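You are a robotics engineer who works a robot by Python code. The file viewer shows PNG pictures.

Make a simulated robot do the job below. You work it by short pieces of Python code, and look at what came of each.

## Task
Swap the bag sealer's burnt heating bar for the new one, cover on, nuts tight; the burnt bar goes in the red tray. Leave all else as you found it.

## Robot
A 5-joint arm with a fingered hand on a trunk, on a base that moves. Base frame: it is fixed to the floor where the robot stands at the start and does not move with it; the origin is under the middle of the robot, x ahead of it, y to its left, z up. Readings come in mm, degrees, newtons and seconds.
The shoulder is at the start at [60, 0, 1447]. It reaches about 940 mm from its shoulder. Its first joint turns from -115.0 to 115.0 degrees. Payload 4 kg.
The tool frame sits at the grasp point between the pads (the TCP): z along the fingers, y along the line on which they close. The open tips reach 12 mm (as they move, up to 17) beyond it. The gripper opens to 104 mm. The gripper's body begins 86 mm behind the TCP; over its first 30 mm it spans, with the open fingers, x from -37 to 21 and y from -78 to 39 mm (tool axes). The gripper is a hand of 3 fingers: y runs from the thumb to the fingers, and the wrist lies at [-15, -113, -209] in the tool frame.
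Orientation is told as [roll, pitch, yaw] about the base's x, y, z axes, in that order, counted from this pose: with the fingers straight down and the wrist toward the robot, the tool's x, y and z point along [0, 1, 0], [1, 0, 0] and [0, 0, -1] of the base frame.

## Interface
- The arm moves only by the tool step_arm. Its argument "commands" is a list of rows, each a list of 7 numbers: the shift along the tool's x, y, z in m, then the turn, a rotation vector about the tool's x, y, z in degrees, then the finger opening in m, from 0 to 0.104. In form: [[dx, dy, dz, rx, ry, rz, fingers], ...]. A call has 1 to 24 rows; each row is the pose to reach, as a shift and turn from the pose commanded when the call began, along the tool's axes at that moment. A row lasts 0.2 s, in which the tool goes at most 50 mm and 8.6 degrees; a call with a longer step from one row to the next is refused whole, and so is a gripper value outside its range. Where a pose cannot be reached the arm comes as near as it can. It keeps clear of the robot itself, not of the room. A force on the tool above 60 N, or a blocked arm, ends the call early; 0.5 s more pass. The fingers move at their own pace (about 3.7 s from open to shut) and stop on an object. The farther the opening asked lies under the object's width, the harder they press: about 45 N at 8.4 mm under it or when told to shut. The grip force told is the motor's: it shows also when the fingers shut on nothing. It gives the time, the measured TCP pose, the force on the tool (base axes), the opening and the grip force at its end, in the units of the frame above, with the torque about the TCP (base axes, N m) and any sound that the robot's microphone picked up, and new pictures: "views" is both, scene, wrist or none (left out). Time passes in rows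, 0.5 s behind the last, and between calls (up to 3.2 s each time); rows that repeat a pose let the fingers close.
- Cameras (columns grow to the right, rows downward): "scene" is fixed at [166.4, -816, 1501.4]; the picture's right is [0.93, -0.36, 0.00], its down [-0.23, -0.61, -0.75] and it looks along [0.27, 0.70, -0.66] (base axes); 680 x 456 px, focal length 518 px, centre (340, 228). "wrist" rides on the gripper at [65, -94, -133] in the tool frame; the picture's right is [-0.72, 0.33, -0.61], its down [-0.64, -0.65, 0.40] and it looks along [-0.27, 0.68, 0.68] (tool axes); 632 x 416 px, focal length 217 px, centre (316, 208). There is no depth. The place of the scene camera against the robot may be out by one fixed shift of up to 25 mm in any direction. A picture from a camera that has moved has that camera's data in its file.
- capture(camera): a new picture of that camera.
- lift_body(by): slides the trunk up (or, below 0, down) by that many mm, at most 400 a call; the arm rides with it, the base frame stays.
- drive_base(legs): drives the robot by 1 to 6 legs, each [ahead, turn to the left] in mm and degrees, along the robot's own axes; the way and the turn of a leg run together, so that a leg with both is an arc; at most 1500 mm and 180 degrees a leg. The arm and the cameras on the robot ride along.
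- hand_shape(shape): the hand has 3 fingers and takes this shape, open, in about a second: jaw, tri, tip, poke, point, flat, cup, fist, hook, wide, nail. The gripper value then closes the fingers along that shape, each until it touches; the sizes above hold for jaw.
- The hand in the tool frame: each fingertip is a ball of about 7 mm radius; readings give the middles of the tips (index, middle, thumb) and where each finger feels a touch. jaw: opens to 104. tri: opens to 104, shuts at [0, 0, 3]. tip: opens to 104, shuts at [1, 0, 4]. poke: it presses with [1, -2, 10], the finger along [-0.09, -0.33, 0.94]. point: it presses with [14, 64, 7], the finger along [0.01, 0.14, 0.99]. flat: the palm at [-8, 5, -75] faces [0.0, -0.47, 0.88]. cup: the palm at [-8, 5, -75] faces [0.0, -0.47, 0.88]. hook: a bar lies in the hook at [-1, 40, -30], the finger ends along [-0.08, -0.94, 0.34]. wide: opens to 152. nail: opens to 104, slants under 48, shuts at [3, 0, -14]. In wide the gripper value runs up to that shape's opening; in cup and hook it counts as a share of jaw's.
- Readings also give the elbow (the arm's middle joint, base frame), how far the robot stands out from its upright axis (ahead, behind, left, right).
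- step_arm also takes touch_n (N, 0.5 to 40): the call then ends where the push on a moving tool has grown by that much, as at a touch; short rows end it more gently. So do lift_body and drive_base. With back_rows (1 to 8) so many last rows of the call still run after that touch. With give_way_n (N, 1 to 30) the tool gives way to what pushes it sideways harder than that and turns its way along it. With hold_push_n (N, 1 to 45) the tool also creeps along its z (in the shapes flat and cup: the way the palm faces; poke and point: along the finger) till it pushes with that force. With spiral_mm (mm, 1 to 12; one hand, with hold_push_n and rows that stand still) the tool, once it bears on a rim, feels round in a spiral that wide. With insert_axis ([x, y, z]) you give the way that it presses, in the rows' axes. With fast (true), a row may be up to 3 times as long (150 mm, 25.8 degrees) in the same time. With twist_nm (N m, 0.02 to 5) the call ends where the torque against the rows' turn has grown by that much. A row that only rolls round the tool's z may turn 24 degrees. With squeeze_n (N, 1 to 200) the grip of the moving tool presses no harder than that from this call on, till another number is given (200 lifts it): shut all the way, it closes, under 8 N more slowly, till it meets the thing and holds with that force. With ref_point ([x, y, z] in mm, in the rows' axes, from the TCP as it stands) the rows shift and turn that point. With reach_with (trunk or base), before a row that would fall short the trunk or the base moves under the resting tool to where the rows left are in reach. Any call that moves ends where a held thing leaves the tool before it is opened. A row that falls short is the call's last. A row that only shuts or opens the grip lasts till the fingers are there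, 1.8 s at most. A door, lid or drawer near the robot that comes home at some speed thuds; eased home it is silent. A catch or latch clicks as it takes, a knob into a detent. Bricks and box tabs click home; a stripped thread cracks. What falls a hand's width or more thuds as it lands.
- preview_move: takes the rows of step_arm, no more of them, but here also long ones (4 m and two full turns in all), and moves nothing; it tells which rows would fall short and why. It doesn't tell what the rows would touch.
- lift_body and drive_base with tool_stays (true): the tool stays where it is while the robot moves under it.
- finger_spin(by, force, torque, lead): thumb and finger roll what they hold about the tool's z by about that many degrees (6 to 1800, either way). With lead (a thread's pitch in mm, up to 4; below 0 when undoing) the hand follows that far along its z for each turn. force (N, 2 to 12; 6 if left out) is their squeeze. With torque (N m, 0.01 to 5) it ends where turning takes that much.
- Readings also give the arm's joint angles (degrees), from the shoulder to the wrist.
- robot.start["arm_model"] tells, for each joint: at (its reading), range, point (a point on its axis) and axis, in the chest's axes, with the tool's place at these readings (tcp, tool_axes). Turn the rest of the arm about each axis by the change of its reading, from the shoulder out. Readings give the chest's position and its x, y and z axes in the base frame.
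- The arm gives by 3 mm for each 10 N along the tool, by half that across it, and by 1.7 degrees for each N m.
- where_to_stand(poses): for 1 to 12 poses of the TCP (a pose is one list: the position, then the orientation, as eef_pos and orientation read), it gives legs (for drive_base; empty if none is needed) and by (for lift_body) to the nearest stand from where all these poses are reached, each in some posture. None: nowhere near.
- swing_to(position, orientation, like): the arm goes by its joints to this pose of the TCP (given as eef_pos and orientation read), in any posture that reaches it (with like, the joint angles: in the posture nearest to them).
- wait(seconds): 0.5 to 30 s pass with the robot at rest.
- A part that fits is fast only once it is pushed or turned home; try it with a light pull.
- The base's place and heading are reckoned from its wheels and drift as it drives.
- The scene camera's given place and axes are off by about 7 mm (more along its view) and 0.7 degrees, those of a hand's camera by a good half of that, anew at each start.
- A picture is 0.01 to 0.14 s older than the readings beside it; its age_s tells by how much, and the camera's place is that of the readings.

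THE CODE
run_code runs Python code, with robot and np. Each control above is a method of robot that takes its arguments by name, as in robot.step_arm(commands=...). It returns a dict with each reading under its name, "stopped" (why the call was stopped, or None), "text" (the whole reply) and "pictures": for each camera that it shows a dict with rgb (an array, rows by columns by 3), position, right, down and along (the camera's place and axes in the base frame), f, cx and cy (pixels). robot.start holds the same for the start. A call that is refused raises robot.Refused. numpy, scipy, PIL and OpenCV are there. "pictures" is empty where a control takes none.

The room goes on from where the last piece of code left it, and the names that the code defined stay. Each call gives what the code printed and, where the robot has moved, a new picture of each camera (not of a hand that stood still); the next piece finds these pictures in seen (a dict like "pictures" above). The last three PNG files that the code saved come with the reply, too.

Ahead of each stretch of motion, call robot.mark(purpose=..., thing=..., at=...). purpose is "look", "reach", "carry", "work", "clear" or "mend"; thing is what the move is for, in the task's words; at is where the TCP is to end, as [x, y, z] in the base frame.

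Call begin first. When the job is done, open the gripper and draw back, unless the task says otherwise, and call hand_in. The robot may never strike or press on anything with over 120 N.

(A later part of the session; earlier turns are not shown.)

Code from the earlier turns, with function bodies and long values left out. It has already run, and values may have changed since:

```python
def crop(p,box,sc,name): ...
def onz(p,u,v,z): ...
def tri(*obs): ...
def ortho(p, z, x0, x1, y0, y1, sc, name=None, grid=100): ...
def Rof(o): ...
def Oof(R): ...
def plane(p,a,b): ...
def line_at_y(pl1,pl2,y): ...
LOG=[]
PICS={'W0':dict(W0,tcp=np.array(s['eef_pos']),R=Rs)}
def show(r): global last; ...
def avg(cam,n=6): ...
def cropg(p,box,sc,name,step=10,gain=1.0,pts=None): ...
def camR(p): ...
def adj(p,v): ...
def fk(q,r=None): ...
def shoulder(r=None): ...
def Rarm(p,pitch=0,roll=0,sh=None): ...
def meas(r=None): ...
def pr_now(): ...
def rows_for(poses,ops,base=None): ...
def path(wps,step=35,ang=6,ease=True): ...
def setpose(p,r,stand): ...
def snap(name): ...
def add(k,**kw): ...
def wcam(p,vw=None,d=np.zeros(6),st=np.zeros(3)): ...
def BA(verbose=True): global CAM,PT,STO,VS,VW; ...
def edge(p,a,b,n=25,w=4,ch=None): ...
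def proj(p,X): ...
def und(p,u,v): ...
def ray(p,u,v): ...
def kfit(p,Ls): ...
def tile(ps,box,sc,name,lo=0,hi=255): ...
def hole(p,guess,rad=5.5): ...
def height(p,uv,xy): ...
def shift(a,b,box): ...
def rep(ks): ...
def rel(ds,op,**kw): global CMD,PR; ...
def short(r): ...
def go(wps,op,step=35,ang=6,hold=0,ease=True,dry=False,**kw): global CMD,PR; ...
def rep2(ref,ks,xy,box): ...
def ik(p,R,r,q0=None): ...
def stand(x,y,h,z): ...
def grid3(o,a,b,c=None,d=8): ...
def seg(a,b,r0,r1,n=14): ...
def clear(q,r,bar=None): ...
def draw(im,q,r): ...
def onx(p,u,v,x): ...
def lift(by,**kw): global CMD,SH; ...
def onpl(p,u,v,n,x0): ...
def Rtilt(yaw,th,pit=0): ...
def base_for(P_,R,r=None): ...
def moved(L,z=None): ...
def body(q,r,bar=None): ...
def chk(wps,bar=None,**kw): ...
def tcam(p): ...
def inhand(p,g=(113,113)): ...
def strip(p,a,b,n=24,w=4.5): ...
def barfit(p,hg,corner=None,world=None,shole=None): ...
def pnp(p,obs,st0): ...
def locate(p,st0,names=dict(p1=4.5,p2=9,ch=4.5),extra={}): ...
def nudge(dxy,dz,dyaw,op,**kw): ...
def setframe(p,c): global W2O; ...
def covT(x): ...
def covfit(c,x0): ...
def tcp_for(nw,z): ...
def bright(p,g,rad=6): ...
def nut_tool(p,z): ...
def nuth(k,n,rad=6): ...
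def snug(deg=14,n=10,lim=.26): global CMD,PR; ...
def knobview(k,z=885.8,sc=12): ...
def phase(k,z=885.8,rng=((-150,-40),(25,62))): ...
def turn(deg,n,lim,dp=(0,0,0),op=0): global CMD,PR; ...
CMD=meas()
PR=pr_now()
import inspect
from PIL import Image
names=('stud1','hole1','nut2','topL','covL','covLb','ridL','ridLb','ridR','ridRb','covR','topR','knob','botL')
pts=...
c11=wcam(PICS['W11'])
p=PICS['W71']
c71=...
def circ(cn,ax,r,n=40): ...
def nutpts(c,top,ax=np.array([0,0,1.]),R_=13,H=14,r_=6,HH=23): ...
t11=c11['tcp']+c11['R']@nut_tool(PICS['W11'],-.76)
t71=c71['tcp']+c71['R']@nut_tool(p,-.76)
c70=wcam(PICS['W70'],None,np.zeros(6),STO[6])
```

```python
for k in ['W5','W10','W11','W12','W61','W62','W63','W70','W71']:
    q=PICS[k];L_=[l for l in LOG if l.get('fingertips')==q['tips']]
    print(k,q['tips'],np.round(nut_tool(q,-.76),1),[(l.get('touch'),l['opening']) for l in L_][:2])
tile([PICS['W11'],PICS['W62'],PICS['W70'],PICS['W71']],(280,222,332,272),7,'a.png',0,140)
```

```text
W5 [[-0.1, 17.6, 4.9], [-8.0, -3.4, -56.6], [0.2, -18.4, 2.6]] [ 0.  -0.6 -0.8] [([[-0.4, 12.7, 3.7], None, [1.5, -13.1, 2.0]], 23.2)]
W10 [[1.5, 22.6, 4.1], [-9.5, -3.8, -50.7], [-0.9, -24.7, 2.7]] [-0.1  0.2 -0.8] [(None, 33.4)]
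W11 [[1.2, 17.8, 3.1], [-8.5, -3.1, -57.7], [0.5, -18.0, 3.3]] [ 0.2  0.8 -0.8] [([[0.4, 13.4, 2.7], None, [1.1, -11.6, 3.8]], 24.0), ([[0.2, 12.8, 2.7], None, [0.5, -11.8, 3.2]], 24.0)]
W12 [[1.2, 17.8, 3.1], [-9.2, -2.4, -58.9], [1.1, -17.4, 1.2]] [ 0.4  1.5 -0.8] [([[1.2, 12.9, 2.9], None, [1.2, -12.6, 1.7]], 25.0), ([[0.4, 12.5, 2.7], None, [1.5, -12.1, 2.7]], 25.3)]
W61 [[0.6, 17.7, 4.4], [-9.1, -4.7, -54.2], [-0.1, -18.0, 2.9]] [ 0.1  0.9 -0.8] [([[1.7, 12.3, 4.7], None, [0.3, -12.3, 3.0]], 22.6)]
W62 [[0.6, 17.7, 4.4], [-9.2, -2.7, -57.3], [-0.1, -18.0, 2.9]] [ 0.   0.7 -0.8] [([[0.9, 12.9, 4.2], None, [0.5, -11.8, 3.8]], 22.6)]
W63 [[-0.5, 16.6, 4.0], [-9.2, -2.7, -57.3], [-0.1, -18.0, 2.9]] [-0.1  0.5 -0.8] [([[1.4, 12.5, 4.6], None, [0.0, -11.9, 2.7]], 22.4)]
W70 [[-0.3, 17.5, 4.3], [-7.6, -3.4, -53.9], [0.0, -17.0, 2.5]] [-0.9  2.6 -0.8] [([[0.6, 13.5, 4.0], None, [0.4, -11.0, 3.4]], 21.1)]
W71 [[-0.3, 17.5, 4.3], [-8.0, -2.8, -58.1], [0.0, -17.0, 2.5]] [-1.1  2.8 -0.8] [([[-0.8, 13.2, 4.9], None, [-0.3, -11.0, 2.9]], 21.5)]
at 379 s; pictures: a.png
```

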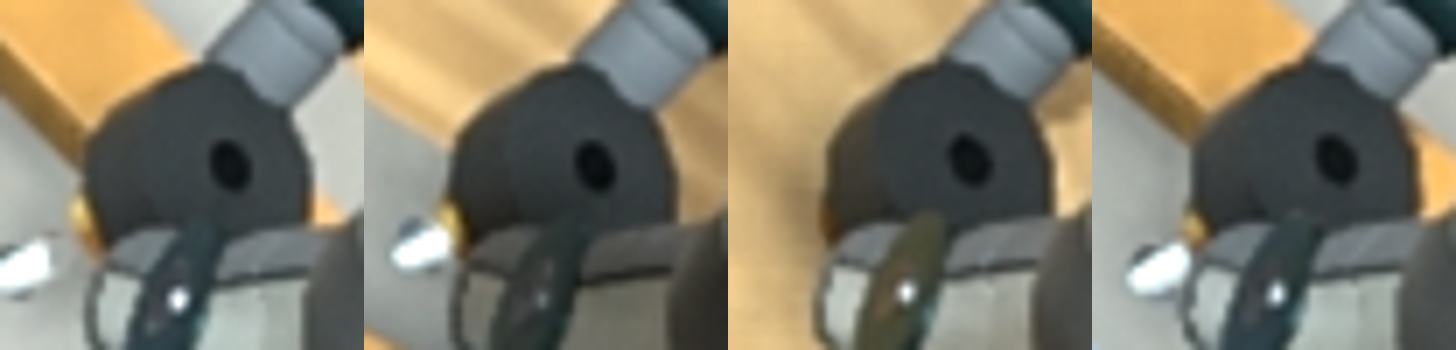

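```python
off=np.array([2.2,-.4])
r=rel([[-off[0],-off[1],-z] for z in np.arange(1.2,18.5,1.2)],0,touch_n=3)
p=snap('W72');print(hole(p,(313,246)),nut_tool(p,-0.76),p['tcp'])
c72=wcam(p,None,np.zeros(6),STO[6]);c72=pnp(p,dict(nut2=hole(p,proj(c72,PT['nut2']),4.5)),STO[6])
print(height(c72,hole(p,(313,246)),PT['nut1'][:2])-PT['nut1'], c72['tcp']+c72['R']@nut_tool(p,-1.5))
tile([PICS['W5'],PICS['W10'],PICS['W72']],(260,205,345,290),6,'a.png',0,170)
```

```text
{'stopped': "stopped in row 15: the force on the tool changed by as much as was asked; the commanded pose now lies on the row's line, as far along as the tool got", 'time': 382.3, 'eef_pos': [424.3, 205.3, 886.8], 'orientation': [3.6, 0.0, 4.9], 'contact_force': [0.4, -0.4, 0.1], 'torque': [0.0, 0.01, 0.02], 'opening': 21.3, 'grasp_force': 8.1, 'fingertips': [[-0.3, 17.5, 4.3], [-8.0, -2.8, -58.1], [-1.2, -17.8, 3.1]], 'joint angles': [-98.6, 83.1, 0.0, 106.6, 0.0, -46.7, 5.9], 'robot x, y, heading': [2.1, 176.2, -89.0], 'chest position': [-0.9, 173.5, 1448.1]}
    {'touch': [[0.0, 12.6, 3.7], None, [0.1, -11.4, 2.5]], "joints allow a turn about the tool's z of": [0.0, 0.0], 'stopped in row 15': "the force on the tool changed by as much as was asked; the commanded pose now lies on the row's line, as far along as the tool got"}
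   meas [424.2 204.8 887.3]
[314.7 246.2] [-1.4  1.7 -0.8] [424.7 204.4 887.2]
pnp [-1.7  8.2  0.8] [-0. -0.] [422.2 212.3 887.2] [3.6 0.1 5.7]
[-0.2 -0.5  3.1] [423.5 211.2 888.7]
at 382 s; pictures: scene, wrist, a.png
```

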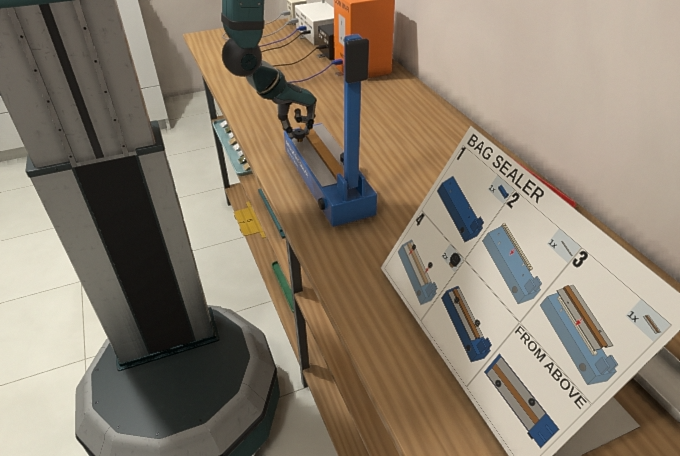

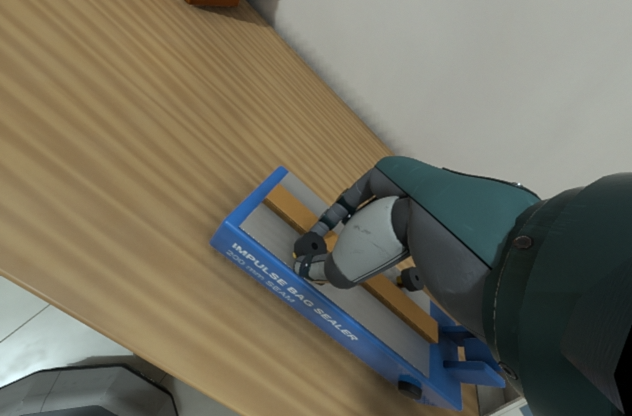

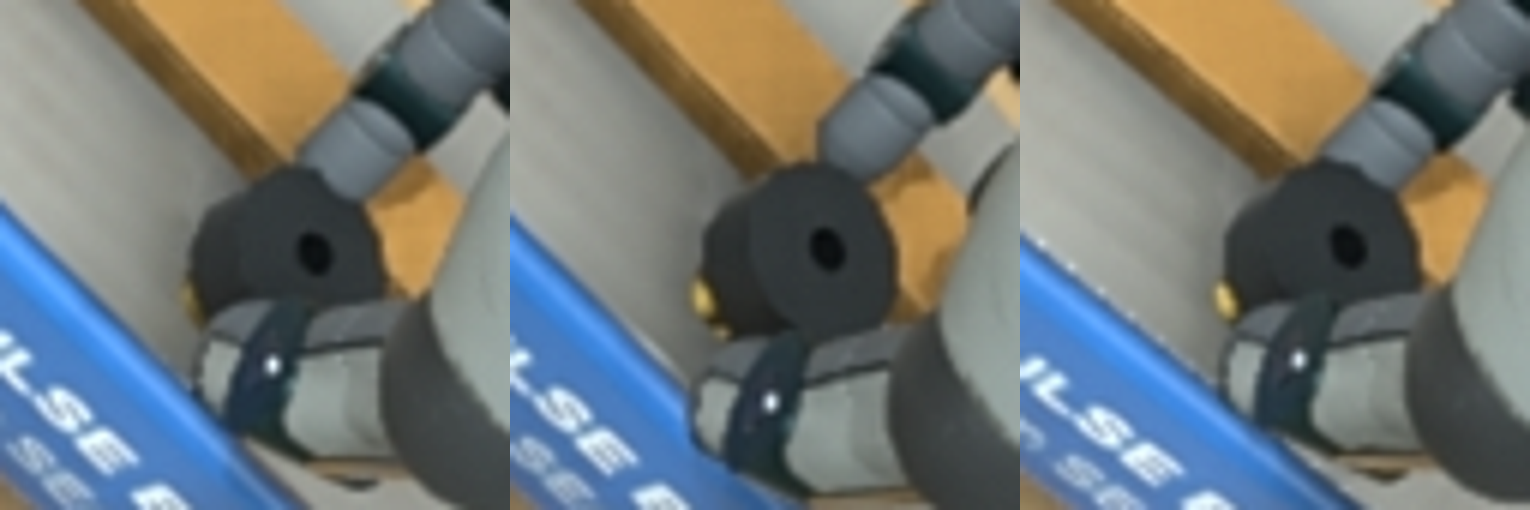

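```python
print(CMD[0],PR)
robot.mark(purpose='work',thing='first cover nut',at=[float(v) for v in CMD[0]+[.5,-.6,-.8]])
r=rel([[.5,-.6,-.8]],0)
r=show(robot.finger_spin(by=330,force=6));print(r['text'][:300])
def chknut(k):
    p=snap(k);c_=wcam(p,None,np.zeros(6),STO[6]);c_=pnp(p,dict(nut2=hole(p,proj(c_,PT['nut2']),4.5)),STO[6])
    h_=hole(p,proj(c_,PT['nut1']+[0,0,1]));print(k,h_,height(c_,h_,PT['nut1'][:2])-PT['nut1'],'nut in tool',c_['R'].T@(height(c_,h_,PT['nut1'][:2])-c_['tcp']));return c_
chknut('W73')
tile([PICS['W72'],PICS['W73']],(260,205,345,290),7,'a.png',0,170)
```

```text
[424.2 204.8 887.3] (np.float64(-0.07668525592370656), 5.9)
{'stopped': None, 'time': 382.7, 'eef_pos': [424.3, 205.2, 886.6], 'orientation': [3.5, 0.0, 4.8], 'contact_force': [0.2, -1.1, 0.8], 'torque': [0.01, 0.02, 0.0], 'opening': 21.4, 'grasp_force': 7.4, 'fingertips': [[-0.3, 17.5, 4.3], [-8.0, -2.8, -58.1], [-1.2, -17.8, 3.1]], 'joint angles': [-98.6, 83.1, 0.0, 106.5, 0.0, -46.8, 5.9], 'robot x, y, heading': [2.1, 176.2, -89.0], 'chest position': [-0.9, 173.4, 1448.2]}
    {'touch': [[0.9, 13.3, 3.9], None, [0.1, -11.4, 3.3]], "joints allow a turn about the tool's z of": [0.0, 0.0]}
   meas [424.9 204.8 887.5]
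{'stopped': None, 'time': 401.3, 'eef_pos': [426.0, 204.1, 886.5], 'orientation': [3.5, 0.0, 4.8], 'contact_force': [0.0, 0.3, 0.5], 'torque': [-0.02, 0.0, 0.0], 'opening': 29.2, 'grasp_force': 0.2, 'fingertips': [[4.7, 22.4, 3.9], [-8.3, -2.9, -51.7], [-6.1, -20.3, 2.8]], 'joint angles': [-98.5, 83.2, 0.0, 106.4, 0.0, -46.7, 5.8], 'robot x, y, heading': [2.1, 176.3, -89.0], 'chest position': [-0.8, 173.6, 1448.2]}
    {'fingers rolled': 328.0, 'strokes': 9}
time: 401.3
eef_pos: [426.0, 204.1, 886.5]
orientation: [3.5, 0.0, 4.8]
contact_force: [0.0, 0.3, 0.5]
torque: [-0.02, 0.0, 0.0]
opening: 29.2
grasp_force: 0.2
shape: tip
fingertips: [[4.7, 22.4, 3.9], [-8.3, -2.9, -51.7], [-6.1, -20.3, 2.8]]
joint angles: [-98.5, 83.2, 0.0, 106.4, 0.0, -46.7, 5.8]

pnp [-2.6  7.9  0.8] [-0.  0.] [422.4 211.9 886.8] [3.5 0.1 5.7]
W73 [313.5 246.3] [-0.1 -0.3  1.7] nut in tool [-0.5  0.9 -0.7]
at 401 s; pictures: scene, wrist, a.png
```

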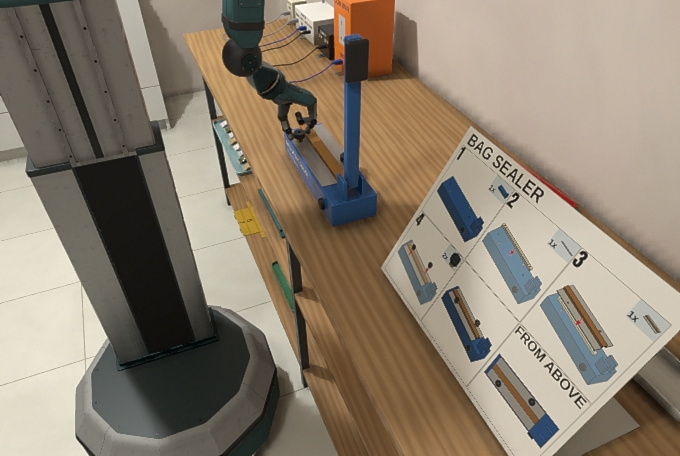

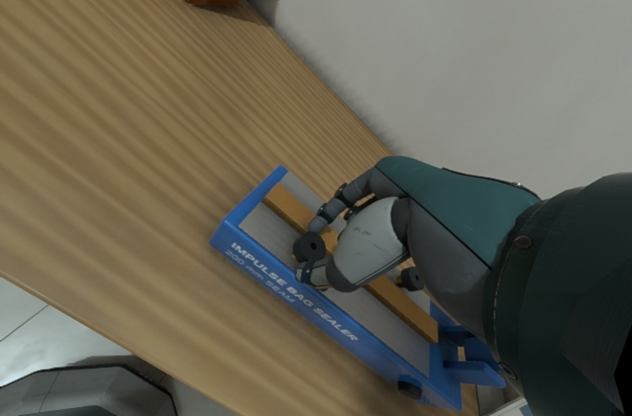

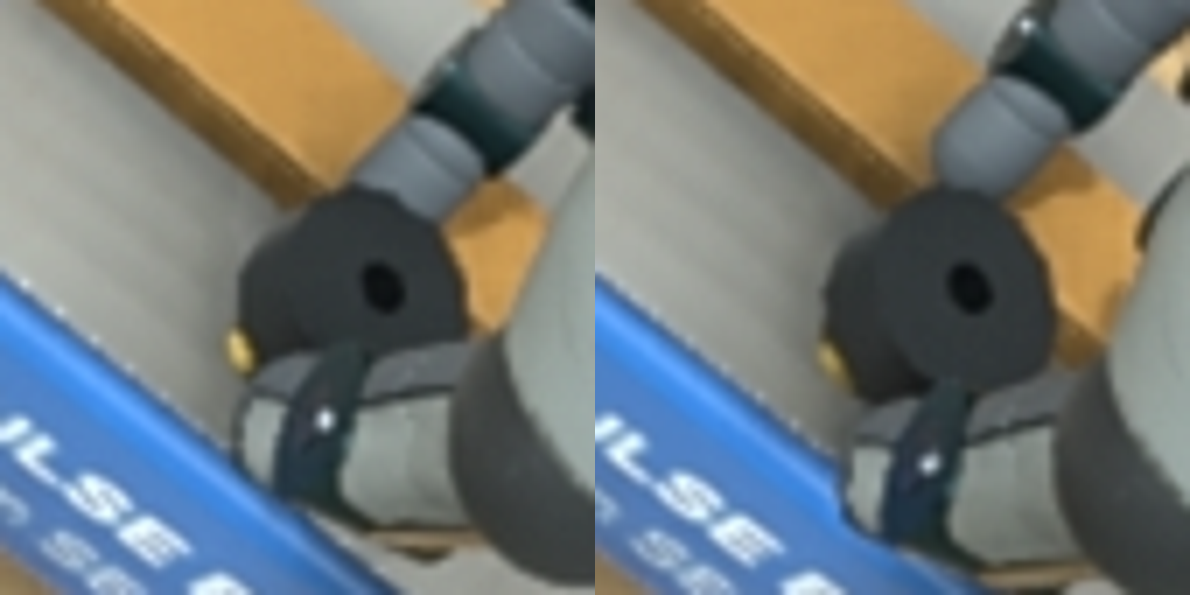

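```python
r=show(robot.finger_spin(by=400,force=6))
chknut('W74')
rep2('W72',['W72','W73','W74'],PT['nut1'][:2],box=(215,180,290,290))
tile([PICS['W73'],PICS['W74']],(260,205,345,290),7,'a.png',0,170)
print([(l['time'],l.get('fingers rolled'),l.get('strokes'),l['stopped']) for l in LOG if 'fingers rolled' in l])
```

```text
{'stopped': None, 'time': 427.9, 'eef_pos': [426.0, 204.1, 886.5], 'orientation': [3.5, 0.0, 4.8], 'contact_force': [-0.7, 0.0, -0.6], 'torque': [0.0, 0.0, 0.0], 'opening': 25.3, 'grasp_force': 0.0, 'fingertips': [[7.1, 20.8, 3.5], [-8.2, -4.0, -51.1], [-6.6, -20.0, 4.2]], 'joint angles': [-98.5, 83.2, 0.0, 106.4, 0.0, -46.7, 5.8], 'robot x, y, heading': [2.1, 176.3, -89.0], 'chest position': [-0.8, 173.7, 1448.2]}
    {'mean force': [-1.39, -0.31, 0.11], 'fingers rolled': 401.0, 'strokes': 12}
pnp [-2.5  7.9  0.8] [-0.  0.] [422.5 211.9 886.8] [3.5 0.1 5.7]
W74 [312.6 246.8] [-0.1 -0.3  0.5] nut in tool [-0.6  0.8  0.6]
W72 [314.72, 246.18] [0.0, 0.0] [420.79, 205.73, 895.48]
W73 [313.54, 246.25] [-0.6, -0.36] [420.76, 205.67, 894.61]
W74 [312.65, 246.83] [-0.64, -0.31] [420.74, 205.65, 893.36]
[(13.2, 0.0, 0, 'the wrist has no room to roll'), (22.1, -92.0, 4, None), (23.9, 0.0, 0, 'the wrist has no room to roll'), (44.4, -269.0, 10, None), (68.9, -328.0, 11, None), (91.3, -332.0, 10, None), (130.5, -280.0, 10, None), (155.8, -330.0, 11, None), (176.5, -272.0, 9, None), (324.1, 329.0, 9, None), (350.8, 403.0, 12, None), (363.9, 148.0, 5, 'it turns too hard, or the strokes slip, at about 0.18 N m'), (401.3, 328.0, 9, None), (427.9, 401.0, 12, None)]
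at 428 s; pictures: scene, wrist, a.png
```

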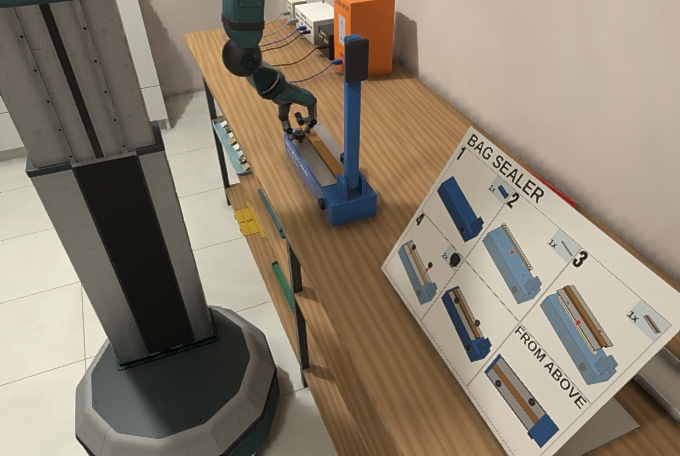

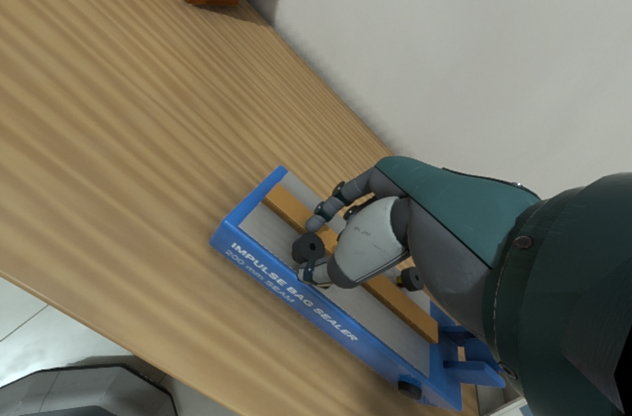

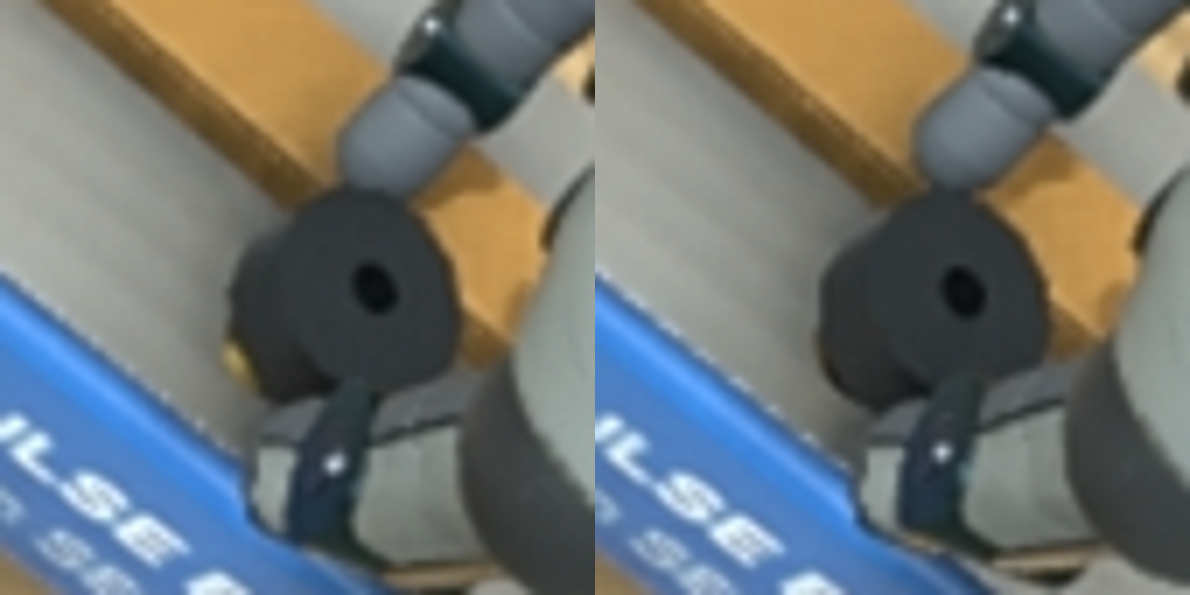

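```python
r=show(robot.finger_spin(by=330,force=12))
chknut('W75')
rep2('W72',['W72','W73','W74','W75'],PT['nut1'][:2],box=(215,180,290,290))
tile([PICS['W4'],PICS['W5'],PICS['W74'],PICS['W75']],(275,215,340,280),6,'a.png',0,150)
```

```text
{'stopped': 'it turns too hard, or the strokes slip, at about 0.20 N m', 'time': 442.9, 'eef_pos': [426.0, 204.0, 886.5], 'orientation': [3.5, 0.0, 4.8], 'contact_force': [-0.5, -1.1, -0.7], 'torque': [0.01, 0.01, -0.02], 'opening': 27.1, 'grasp_force': 0.1, 'fingertips': [[0.1, 21.9, 4.3], [-7.8, -2.5, -52.2], [1.3, -21.9, 4.0]], 'joint angles': [-98.5, 83.2, 0.0, 106.4, 0.0, -46.7, 5.8], 'robot x, y, heading': [2.1, 176.2, -89.0], 'chest position': [-0.8, 173.5, 1448.2]}
    {'mean force': [-1.51, -0.61, -0.08], 'fingers rolled': 227.0, 'strokes': 6}
pnp [-2.6  8.   0.8] [-0.  0.] [422.4 211.9 886.8] [3.5 0.1 5.7]
W75 [312.2 246.8] [-0.1 -0.2 -0.1] nut in tool [-0.5  1.   1.2]
W72 [314.72, 246.18] [0.0, 0.0] [420.79, 205.73, 895.48]
W73 [313.54, 246.25] [-0.6, -0.36] [420.76, 205.67, 894.61]
W74 [312.65, 246.83] [-0.64, -0.31] [420.74, 205.65, 893.36]
W75 [312.17, 246.81] [-0.67, -0.46] [420.78, 205.72, 892.79]
at 443 s; pictures: scene, wrist, a.png
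```

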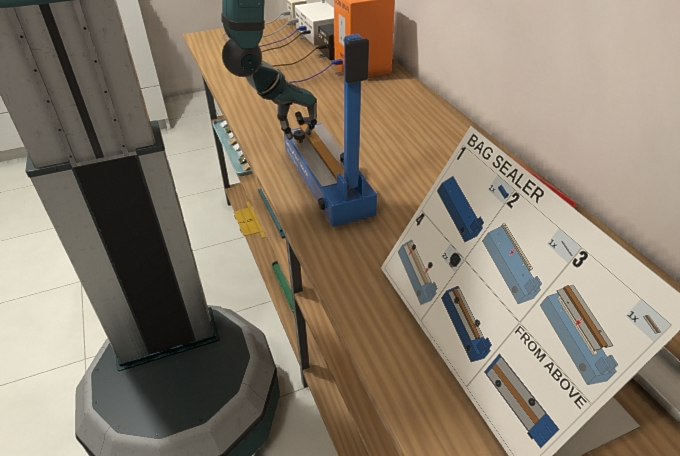

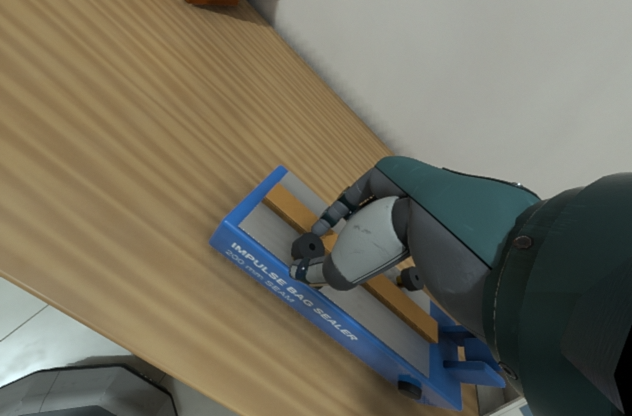

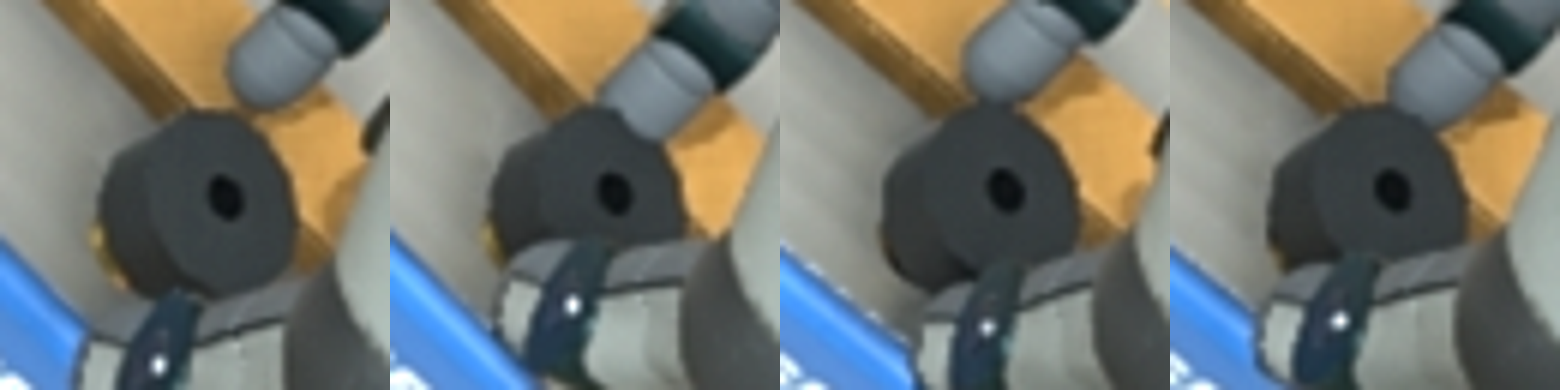

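```python
CMD=meas();PR=pr_now();x0,y0,z0=CMD[0]
wps=[[x0,y0,z0+25,0,PR[1]],[x0-20,y0,z0+80,0,PR[1]],[365,196,1040,0,PR[1]]]
go(wps,60,step=30,dry=True)
robot.mark(purpose='clear',thing='bag sealer',at=[365.,196.,1040.])
r=go(wps,lambda n:list(np.linspace(34,80,n)),step=30,squeeze_n=200)
p=snap('W76')
Image.fromarray(p['rgb'].astype('uint8')).resize((1264,832),Image.BICUBIC).save('a.png')
c_=wcam(p,None,np.zeros(6),STO[6]);q=np.array([proj(c_,PT[k]) for k in ('topL','topR','covLb','covRb','botL')]);print(q)
b=(int(q[:,0].min()-15),int(q[:,1].min()-15),int(q[:,0].max()+25),int(min(416,q[:,1].max()+15)))
cropg(p,b,6,'b.png',gain=1.2)
tile([robot.start['pictures']['scene'],p['scene']],(170,0,680,456),1.5,'c.png') if False else Image.fromarray(np.hstack([robot.start['pictures']['scene']['rgb'],p['scene']['rgb']]).astype('uint8')).resize((2040,684),Image.BICUBIC).save('c.png')
```

```text
7 every row is in reach
fingertips at the last pose, as now bent (base frame): [[386.0, 199.0, 1036.0], [363.0, 186.0, 1092.0], [342.0, 196.0, 1036.0]]
{'stopped': None, 'time': 444.8, 'eef_pos': [364.4, 197.3, 1040.3], 'orientation': [3.5, 0.2, 5.1], 'contact_force': [0.4, -0.1, 0.5], 'torque': [0.02, -0.04, 0.01], 'opening': 83.0, 'grasp_force': 0.0, 'fingertips': [[0.1, 46.9, 4.3], [-7.5, -3.3, -47.2], [-1.4, -47.7, 3.3]], 'joint angles': [-98.9, 56.8, 0.0, 136.7, 0.0, -50.5, 5.8], 'robot x, y, heading': [2.1, 176.3, -89.0], 'chest position': [-0.7, 173.6, 1448.2]}
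    {"joints allow a turn about the tool's z of": [0.0, 0.0]}
   rows 7 meas [ 364.3  196.7 1040.7] aim [ 365.  196. 1040.] [3.5 0.1 5.3]
[[219.9 232.8]
 [366.2 348.3]
 [261.6 199.8]
 [356.9 282.4]
 [211.5 244.3]]
at 445 s; pictures: scene, wrist, a.png, b.png
```

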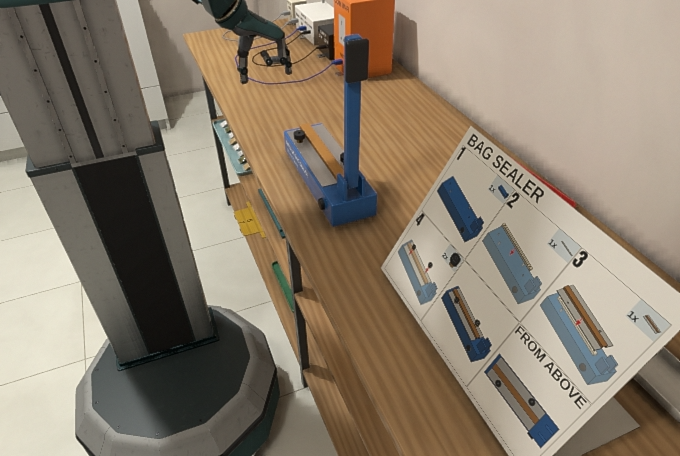

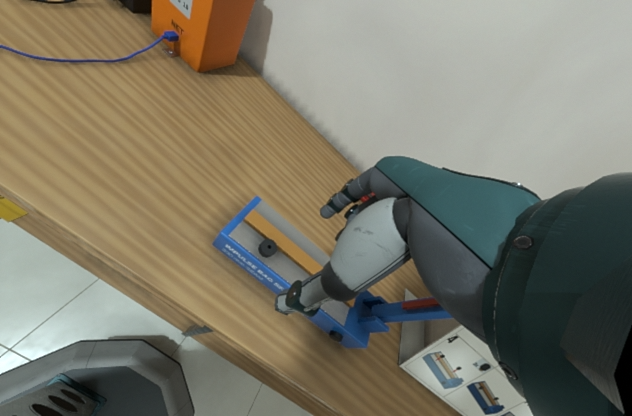

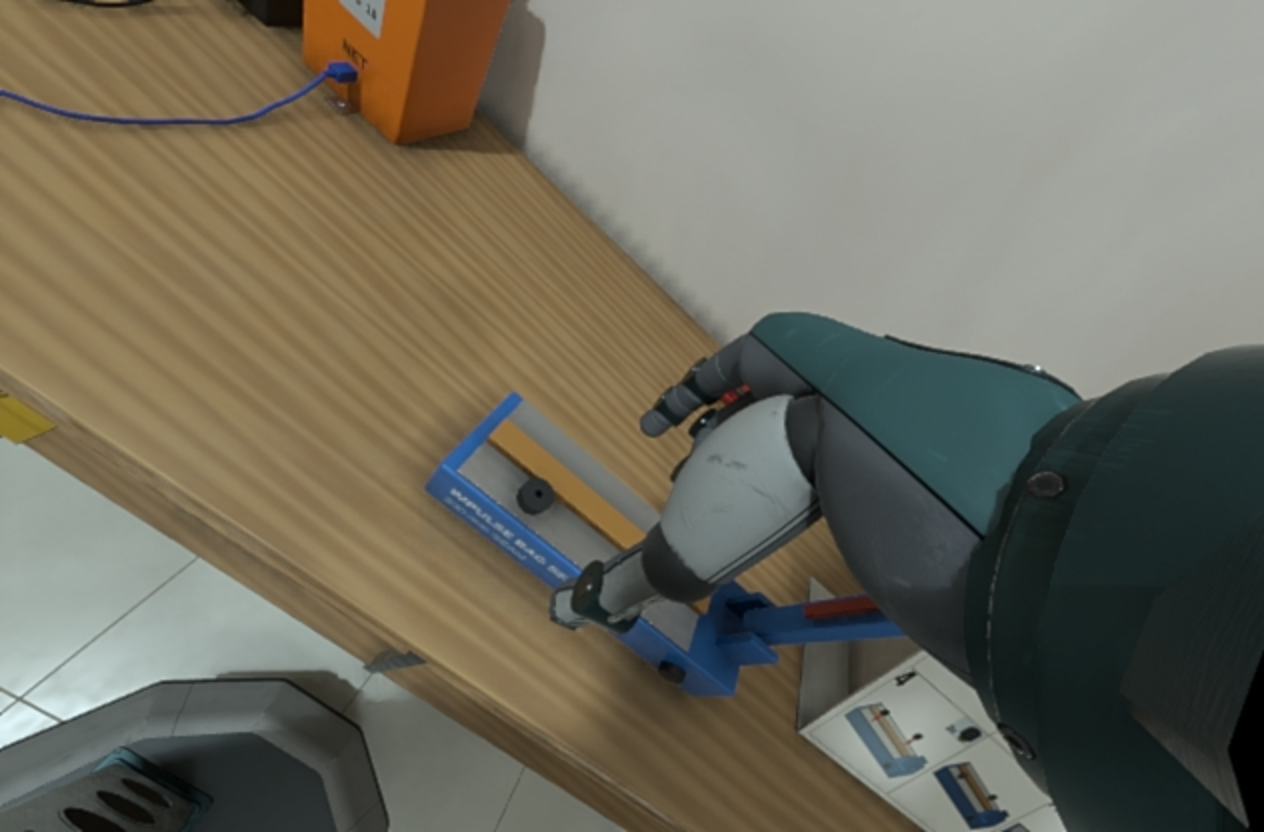

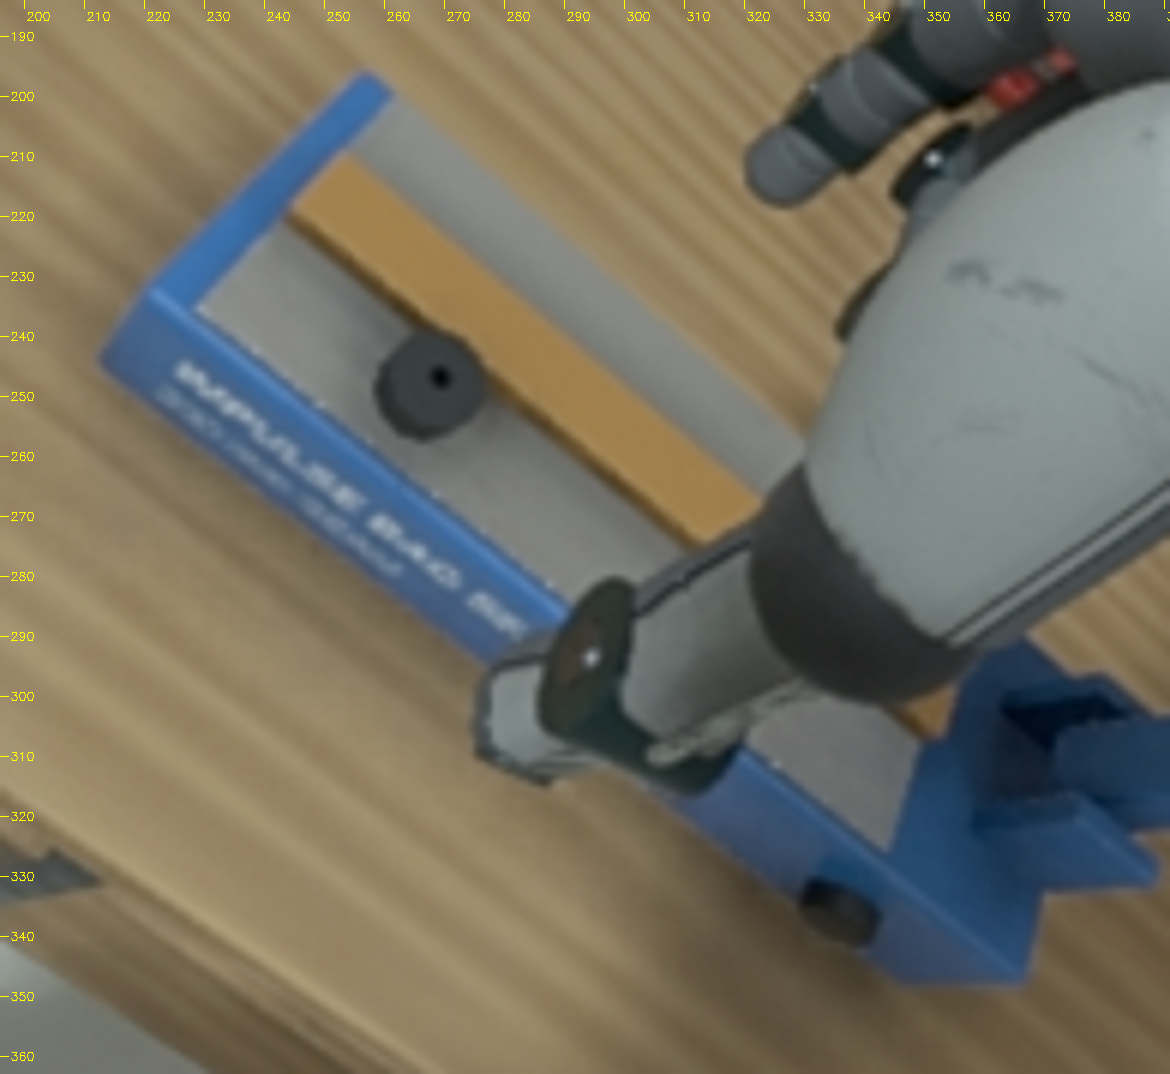

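```python
a=robot.start['pictures']['scene']['rgb'].astype(float);b=PICS['W76']['scene']['rgb'].astype(float)
Image.fromarray(np.hstack([a,b]).astype('uint8')).resize((2040,684),Image.BICUBIC).save('a.png')
Image.fromarray(np.clip(np.abs(a-b)*4,0,255).astype('uint8')).resize((1360,912)).save('b.png')
Image.fromarray(np.hstack([a[110:235,275:385],b[110:235,275:385]]).astype('uint8')).resize((1540,875),Image.BICUBIC).save('c.png')
```

```text
at 445 s; pictures: b.png, c.png
```

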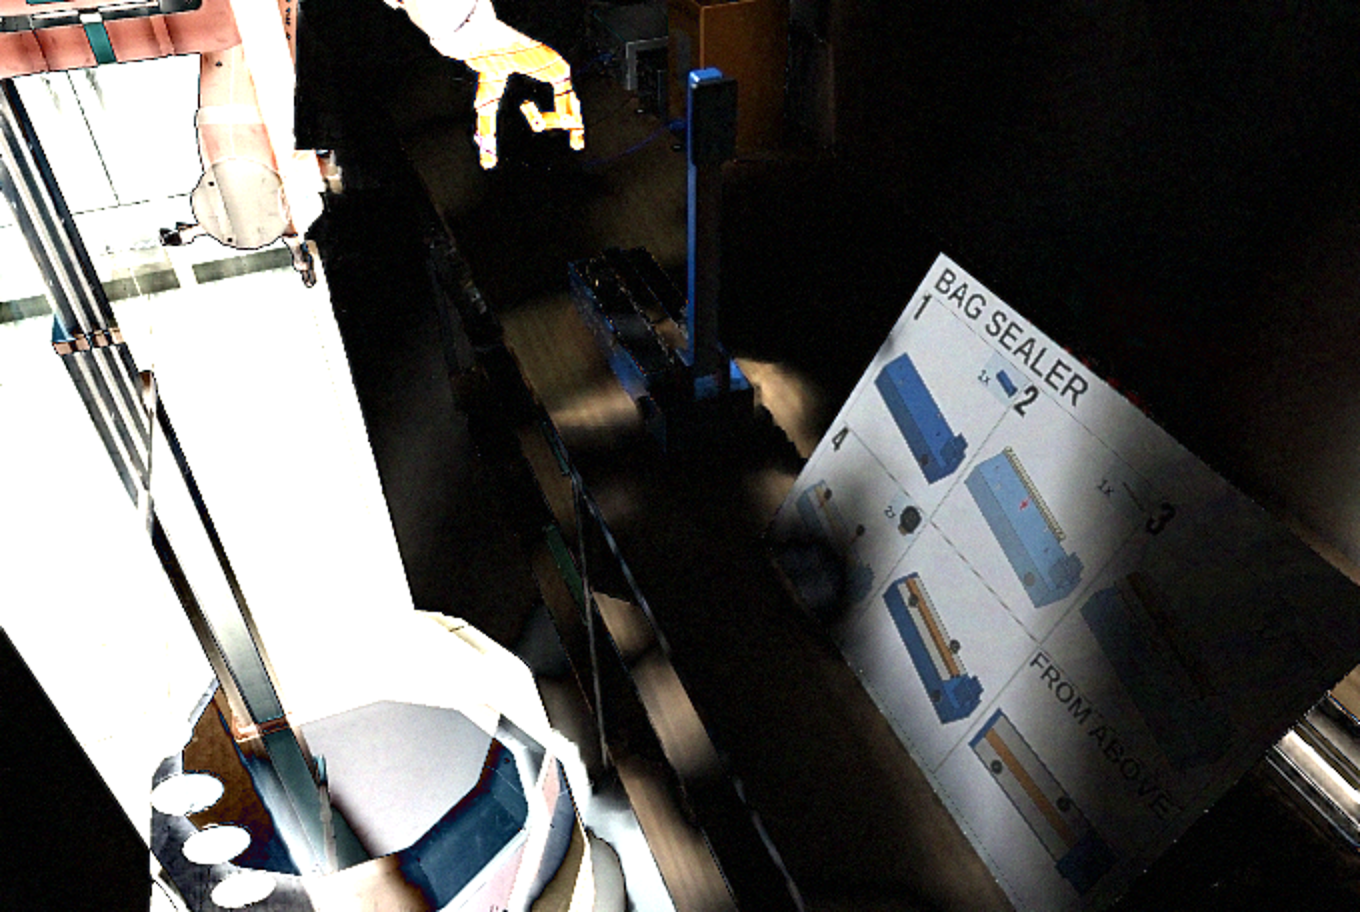

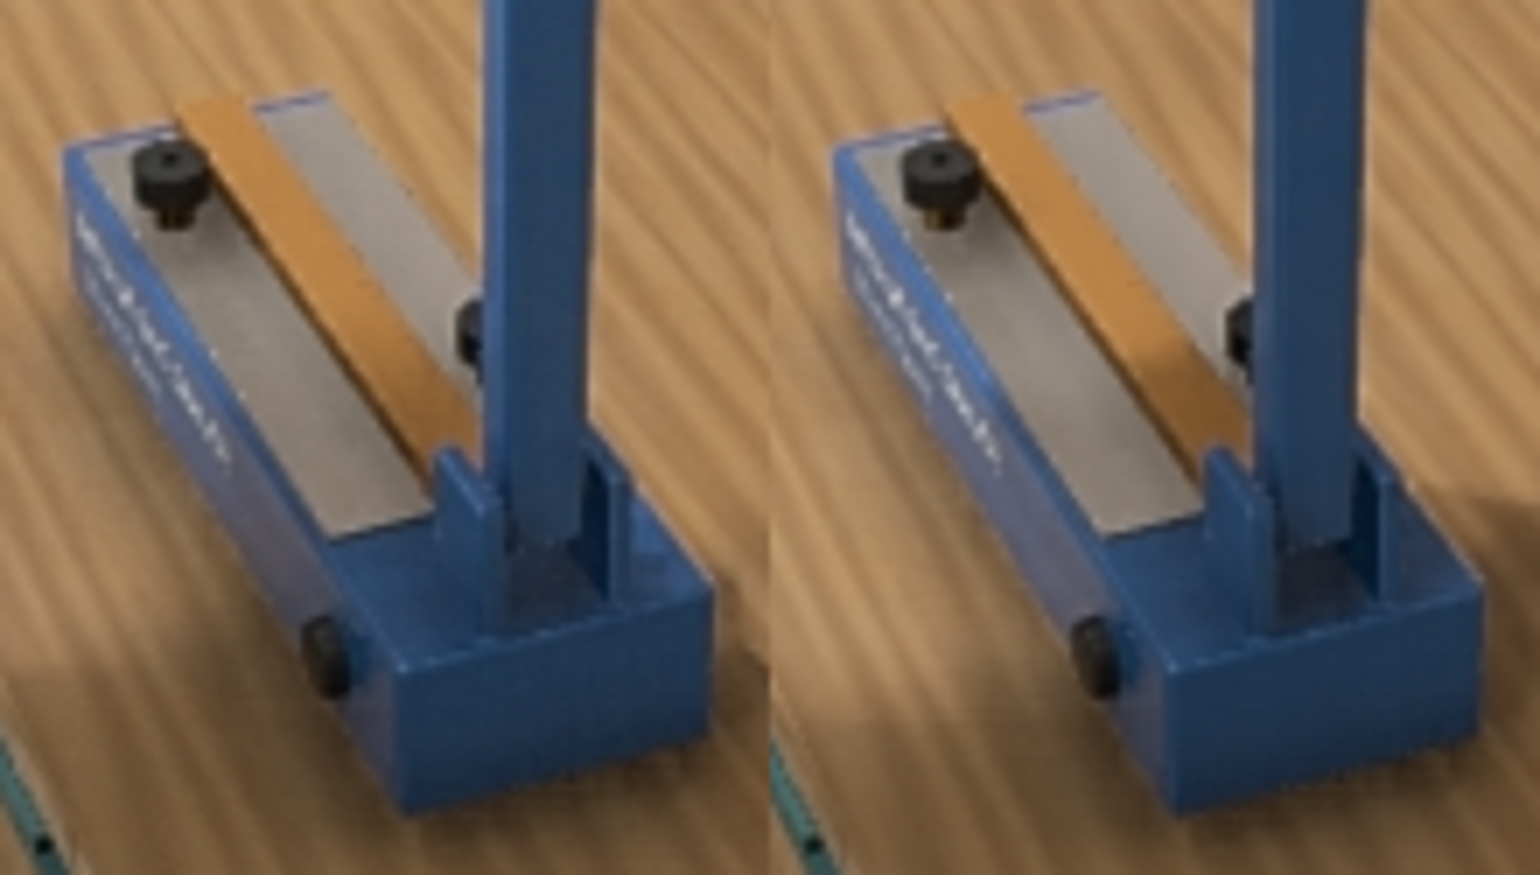

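```python
Image.fromarray(np.hstack([a[325:445,610:680],b[325:445,610:680]]).astype('uint8')).resize((1260,1080),Image.BICUBIC).save('tray_cmp.png')
s=robot.start['pictures']['scene']
for im in (a,b):
    print(np.round(im[370:430,664:667].mean((1,2))).astype(int).tolist())
print(onz(s,665,400,815),onz(s,665,405,815))
```

```text
[73, 90, 109, 121, 121, 110, 97, 87, 97, 113, 121, 122, 105, 73, 39, 31, 32, 37, 45, 51, 53, 54, 55, 57, 61, 62, 63, 61, 63, 69, 84, 82, 77, 68, 67, 64, 63, 60, 57, 56, 49, 39, 29, 27, 30, 33, 36, 41, 51, 57, 60, 63, 67, 69, 72, 73, 75, 76, 80, 80]
[103, 106, 107, 108, 108, 109, 110, 111, 112, 110, 109, 109, 110, 109, 109, 110, 110, 109, 108, 107, 106, 105, 103, 102, 100, 98, 98, 104, 111, 105, 88, 71, 66, 63, 60, 54, 51, 48, 44, 35, 26, 24, 26, 28, 30, 34, 40, 45, 52, 57, 62, 66, 70, 71, 74, 75, 76, 78, 81, 81]
[ 753.7 -606.   815. ] [ 747.3 -612.1  815. ]
at 445 s; pictures: tray_cmp.png
```

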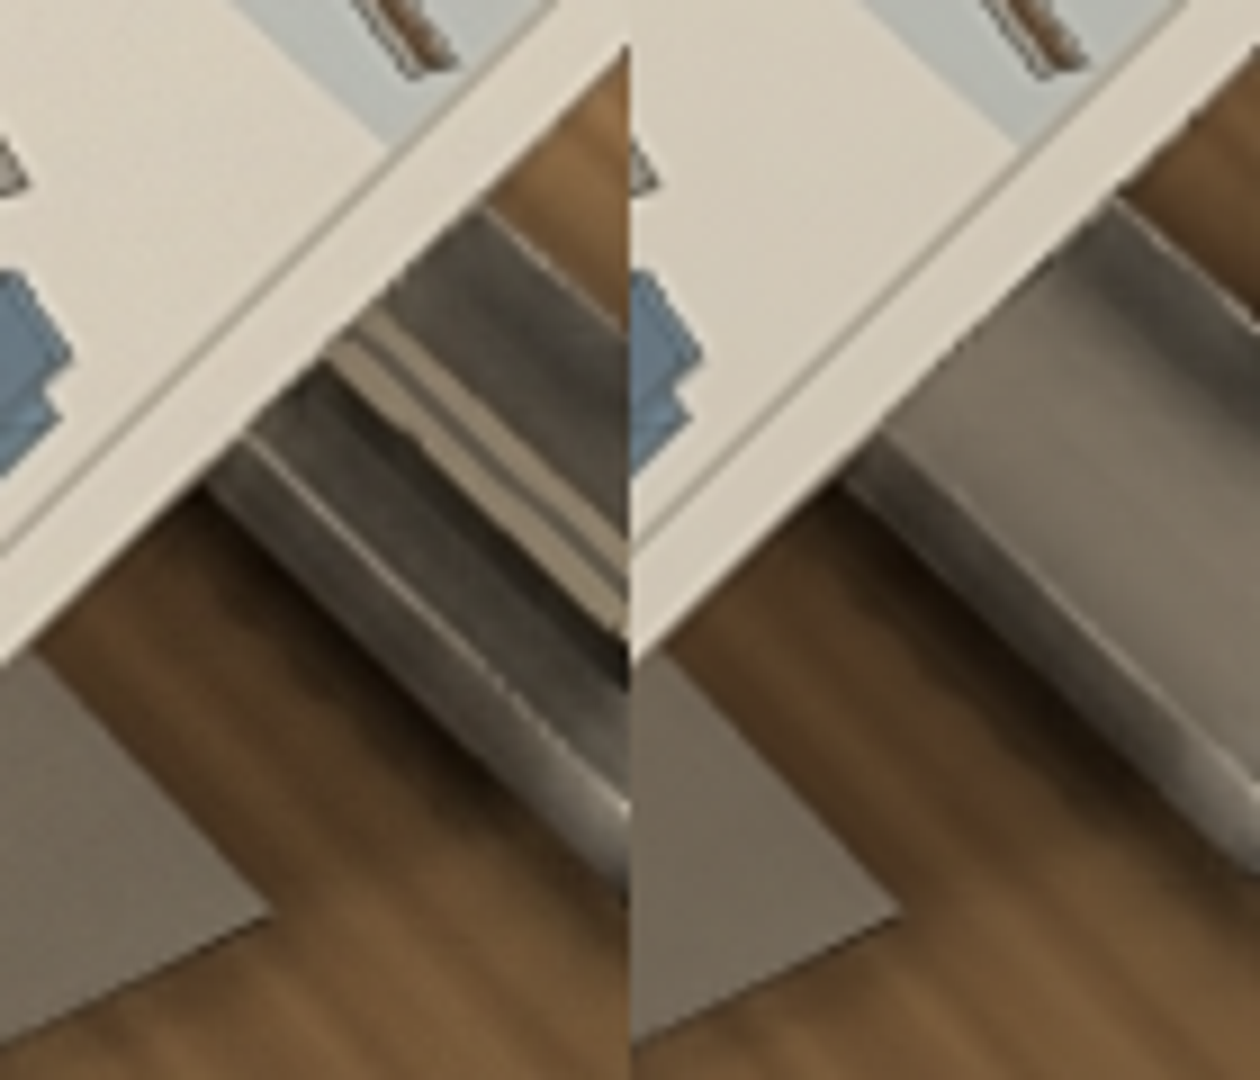

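Request:
hand_in()

```text
Handed in.
```

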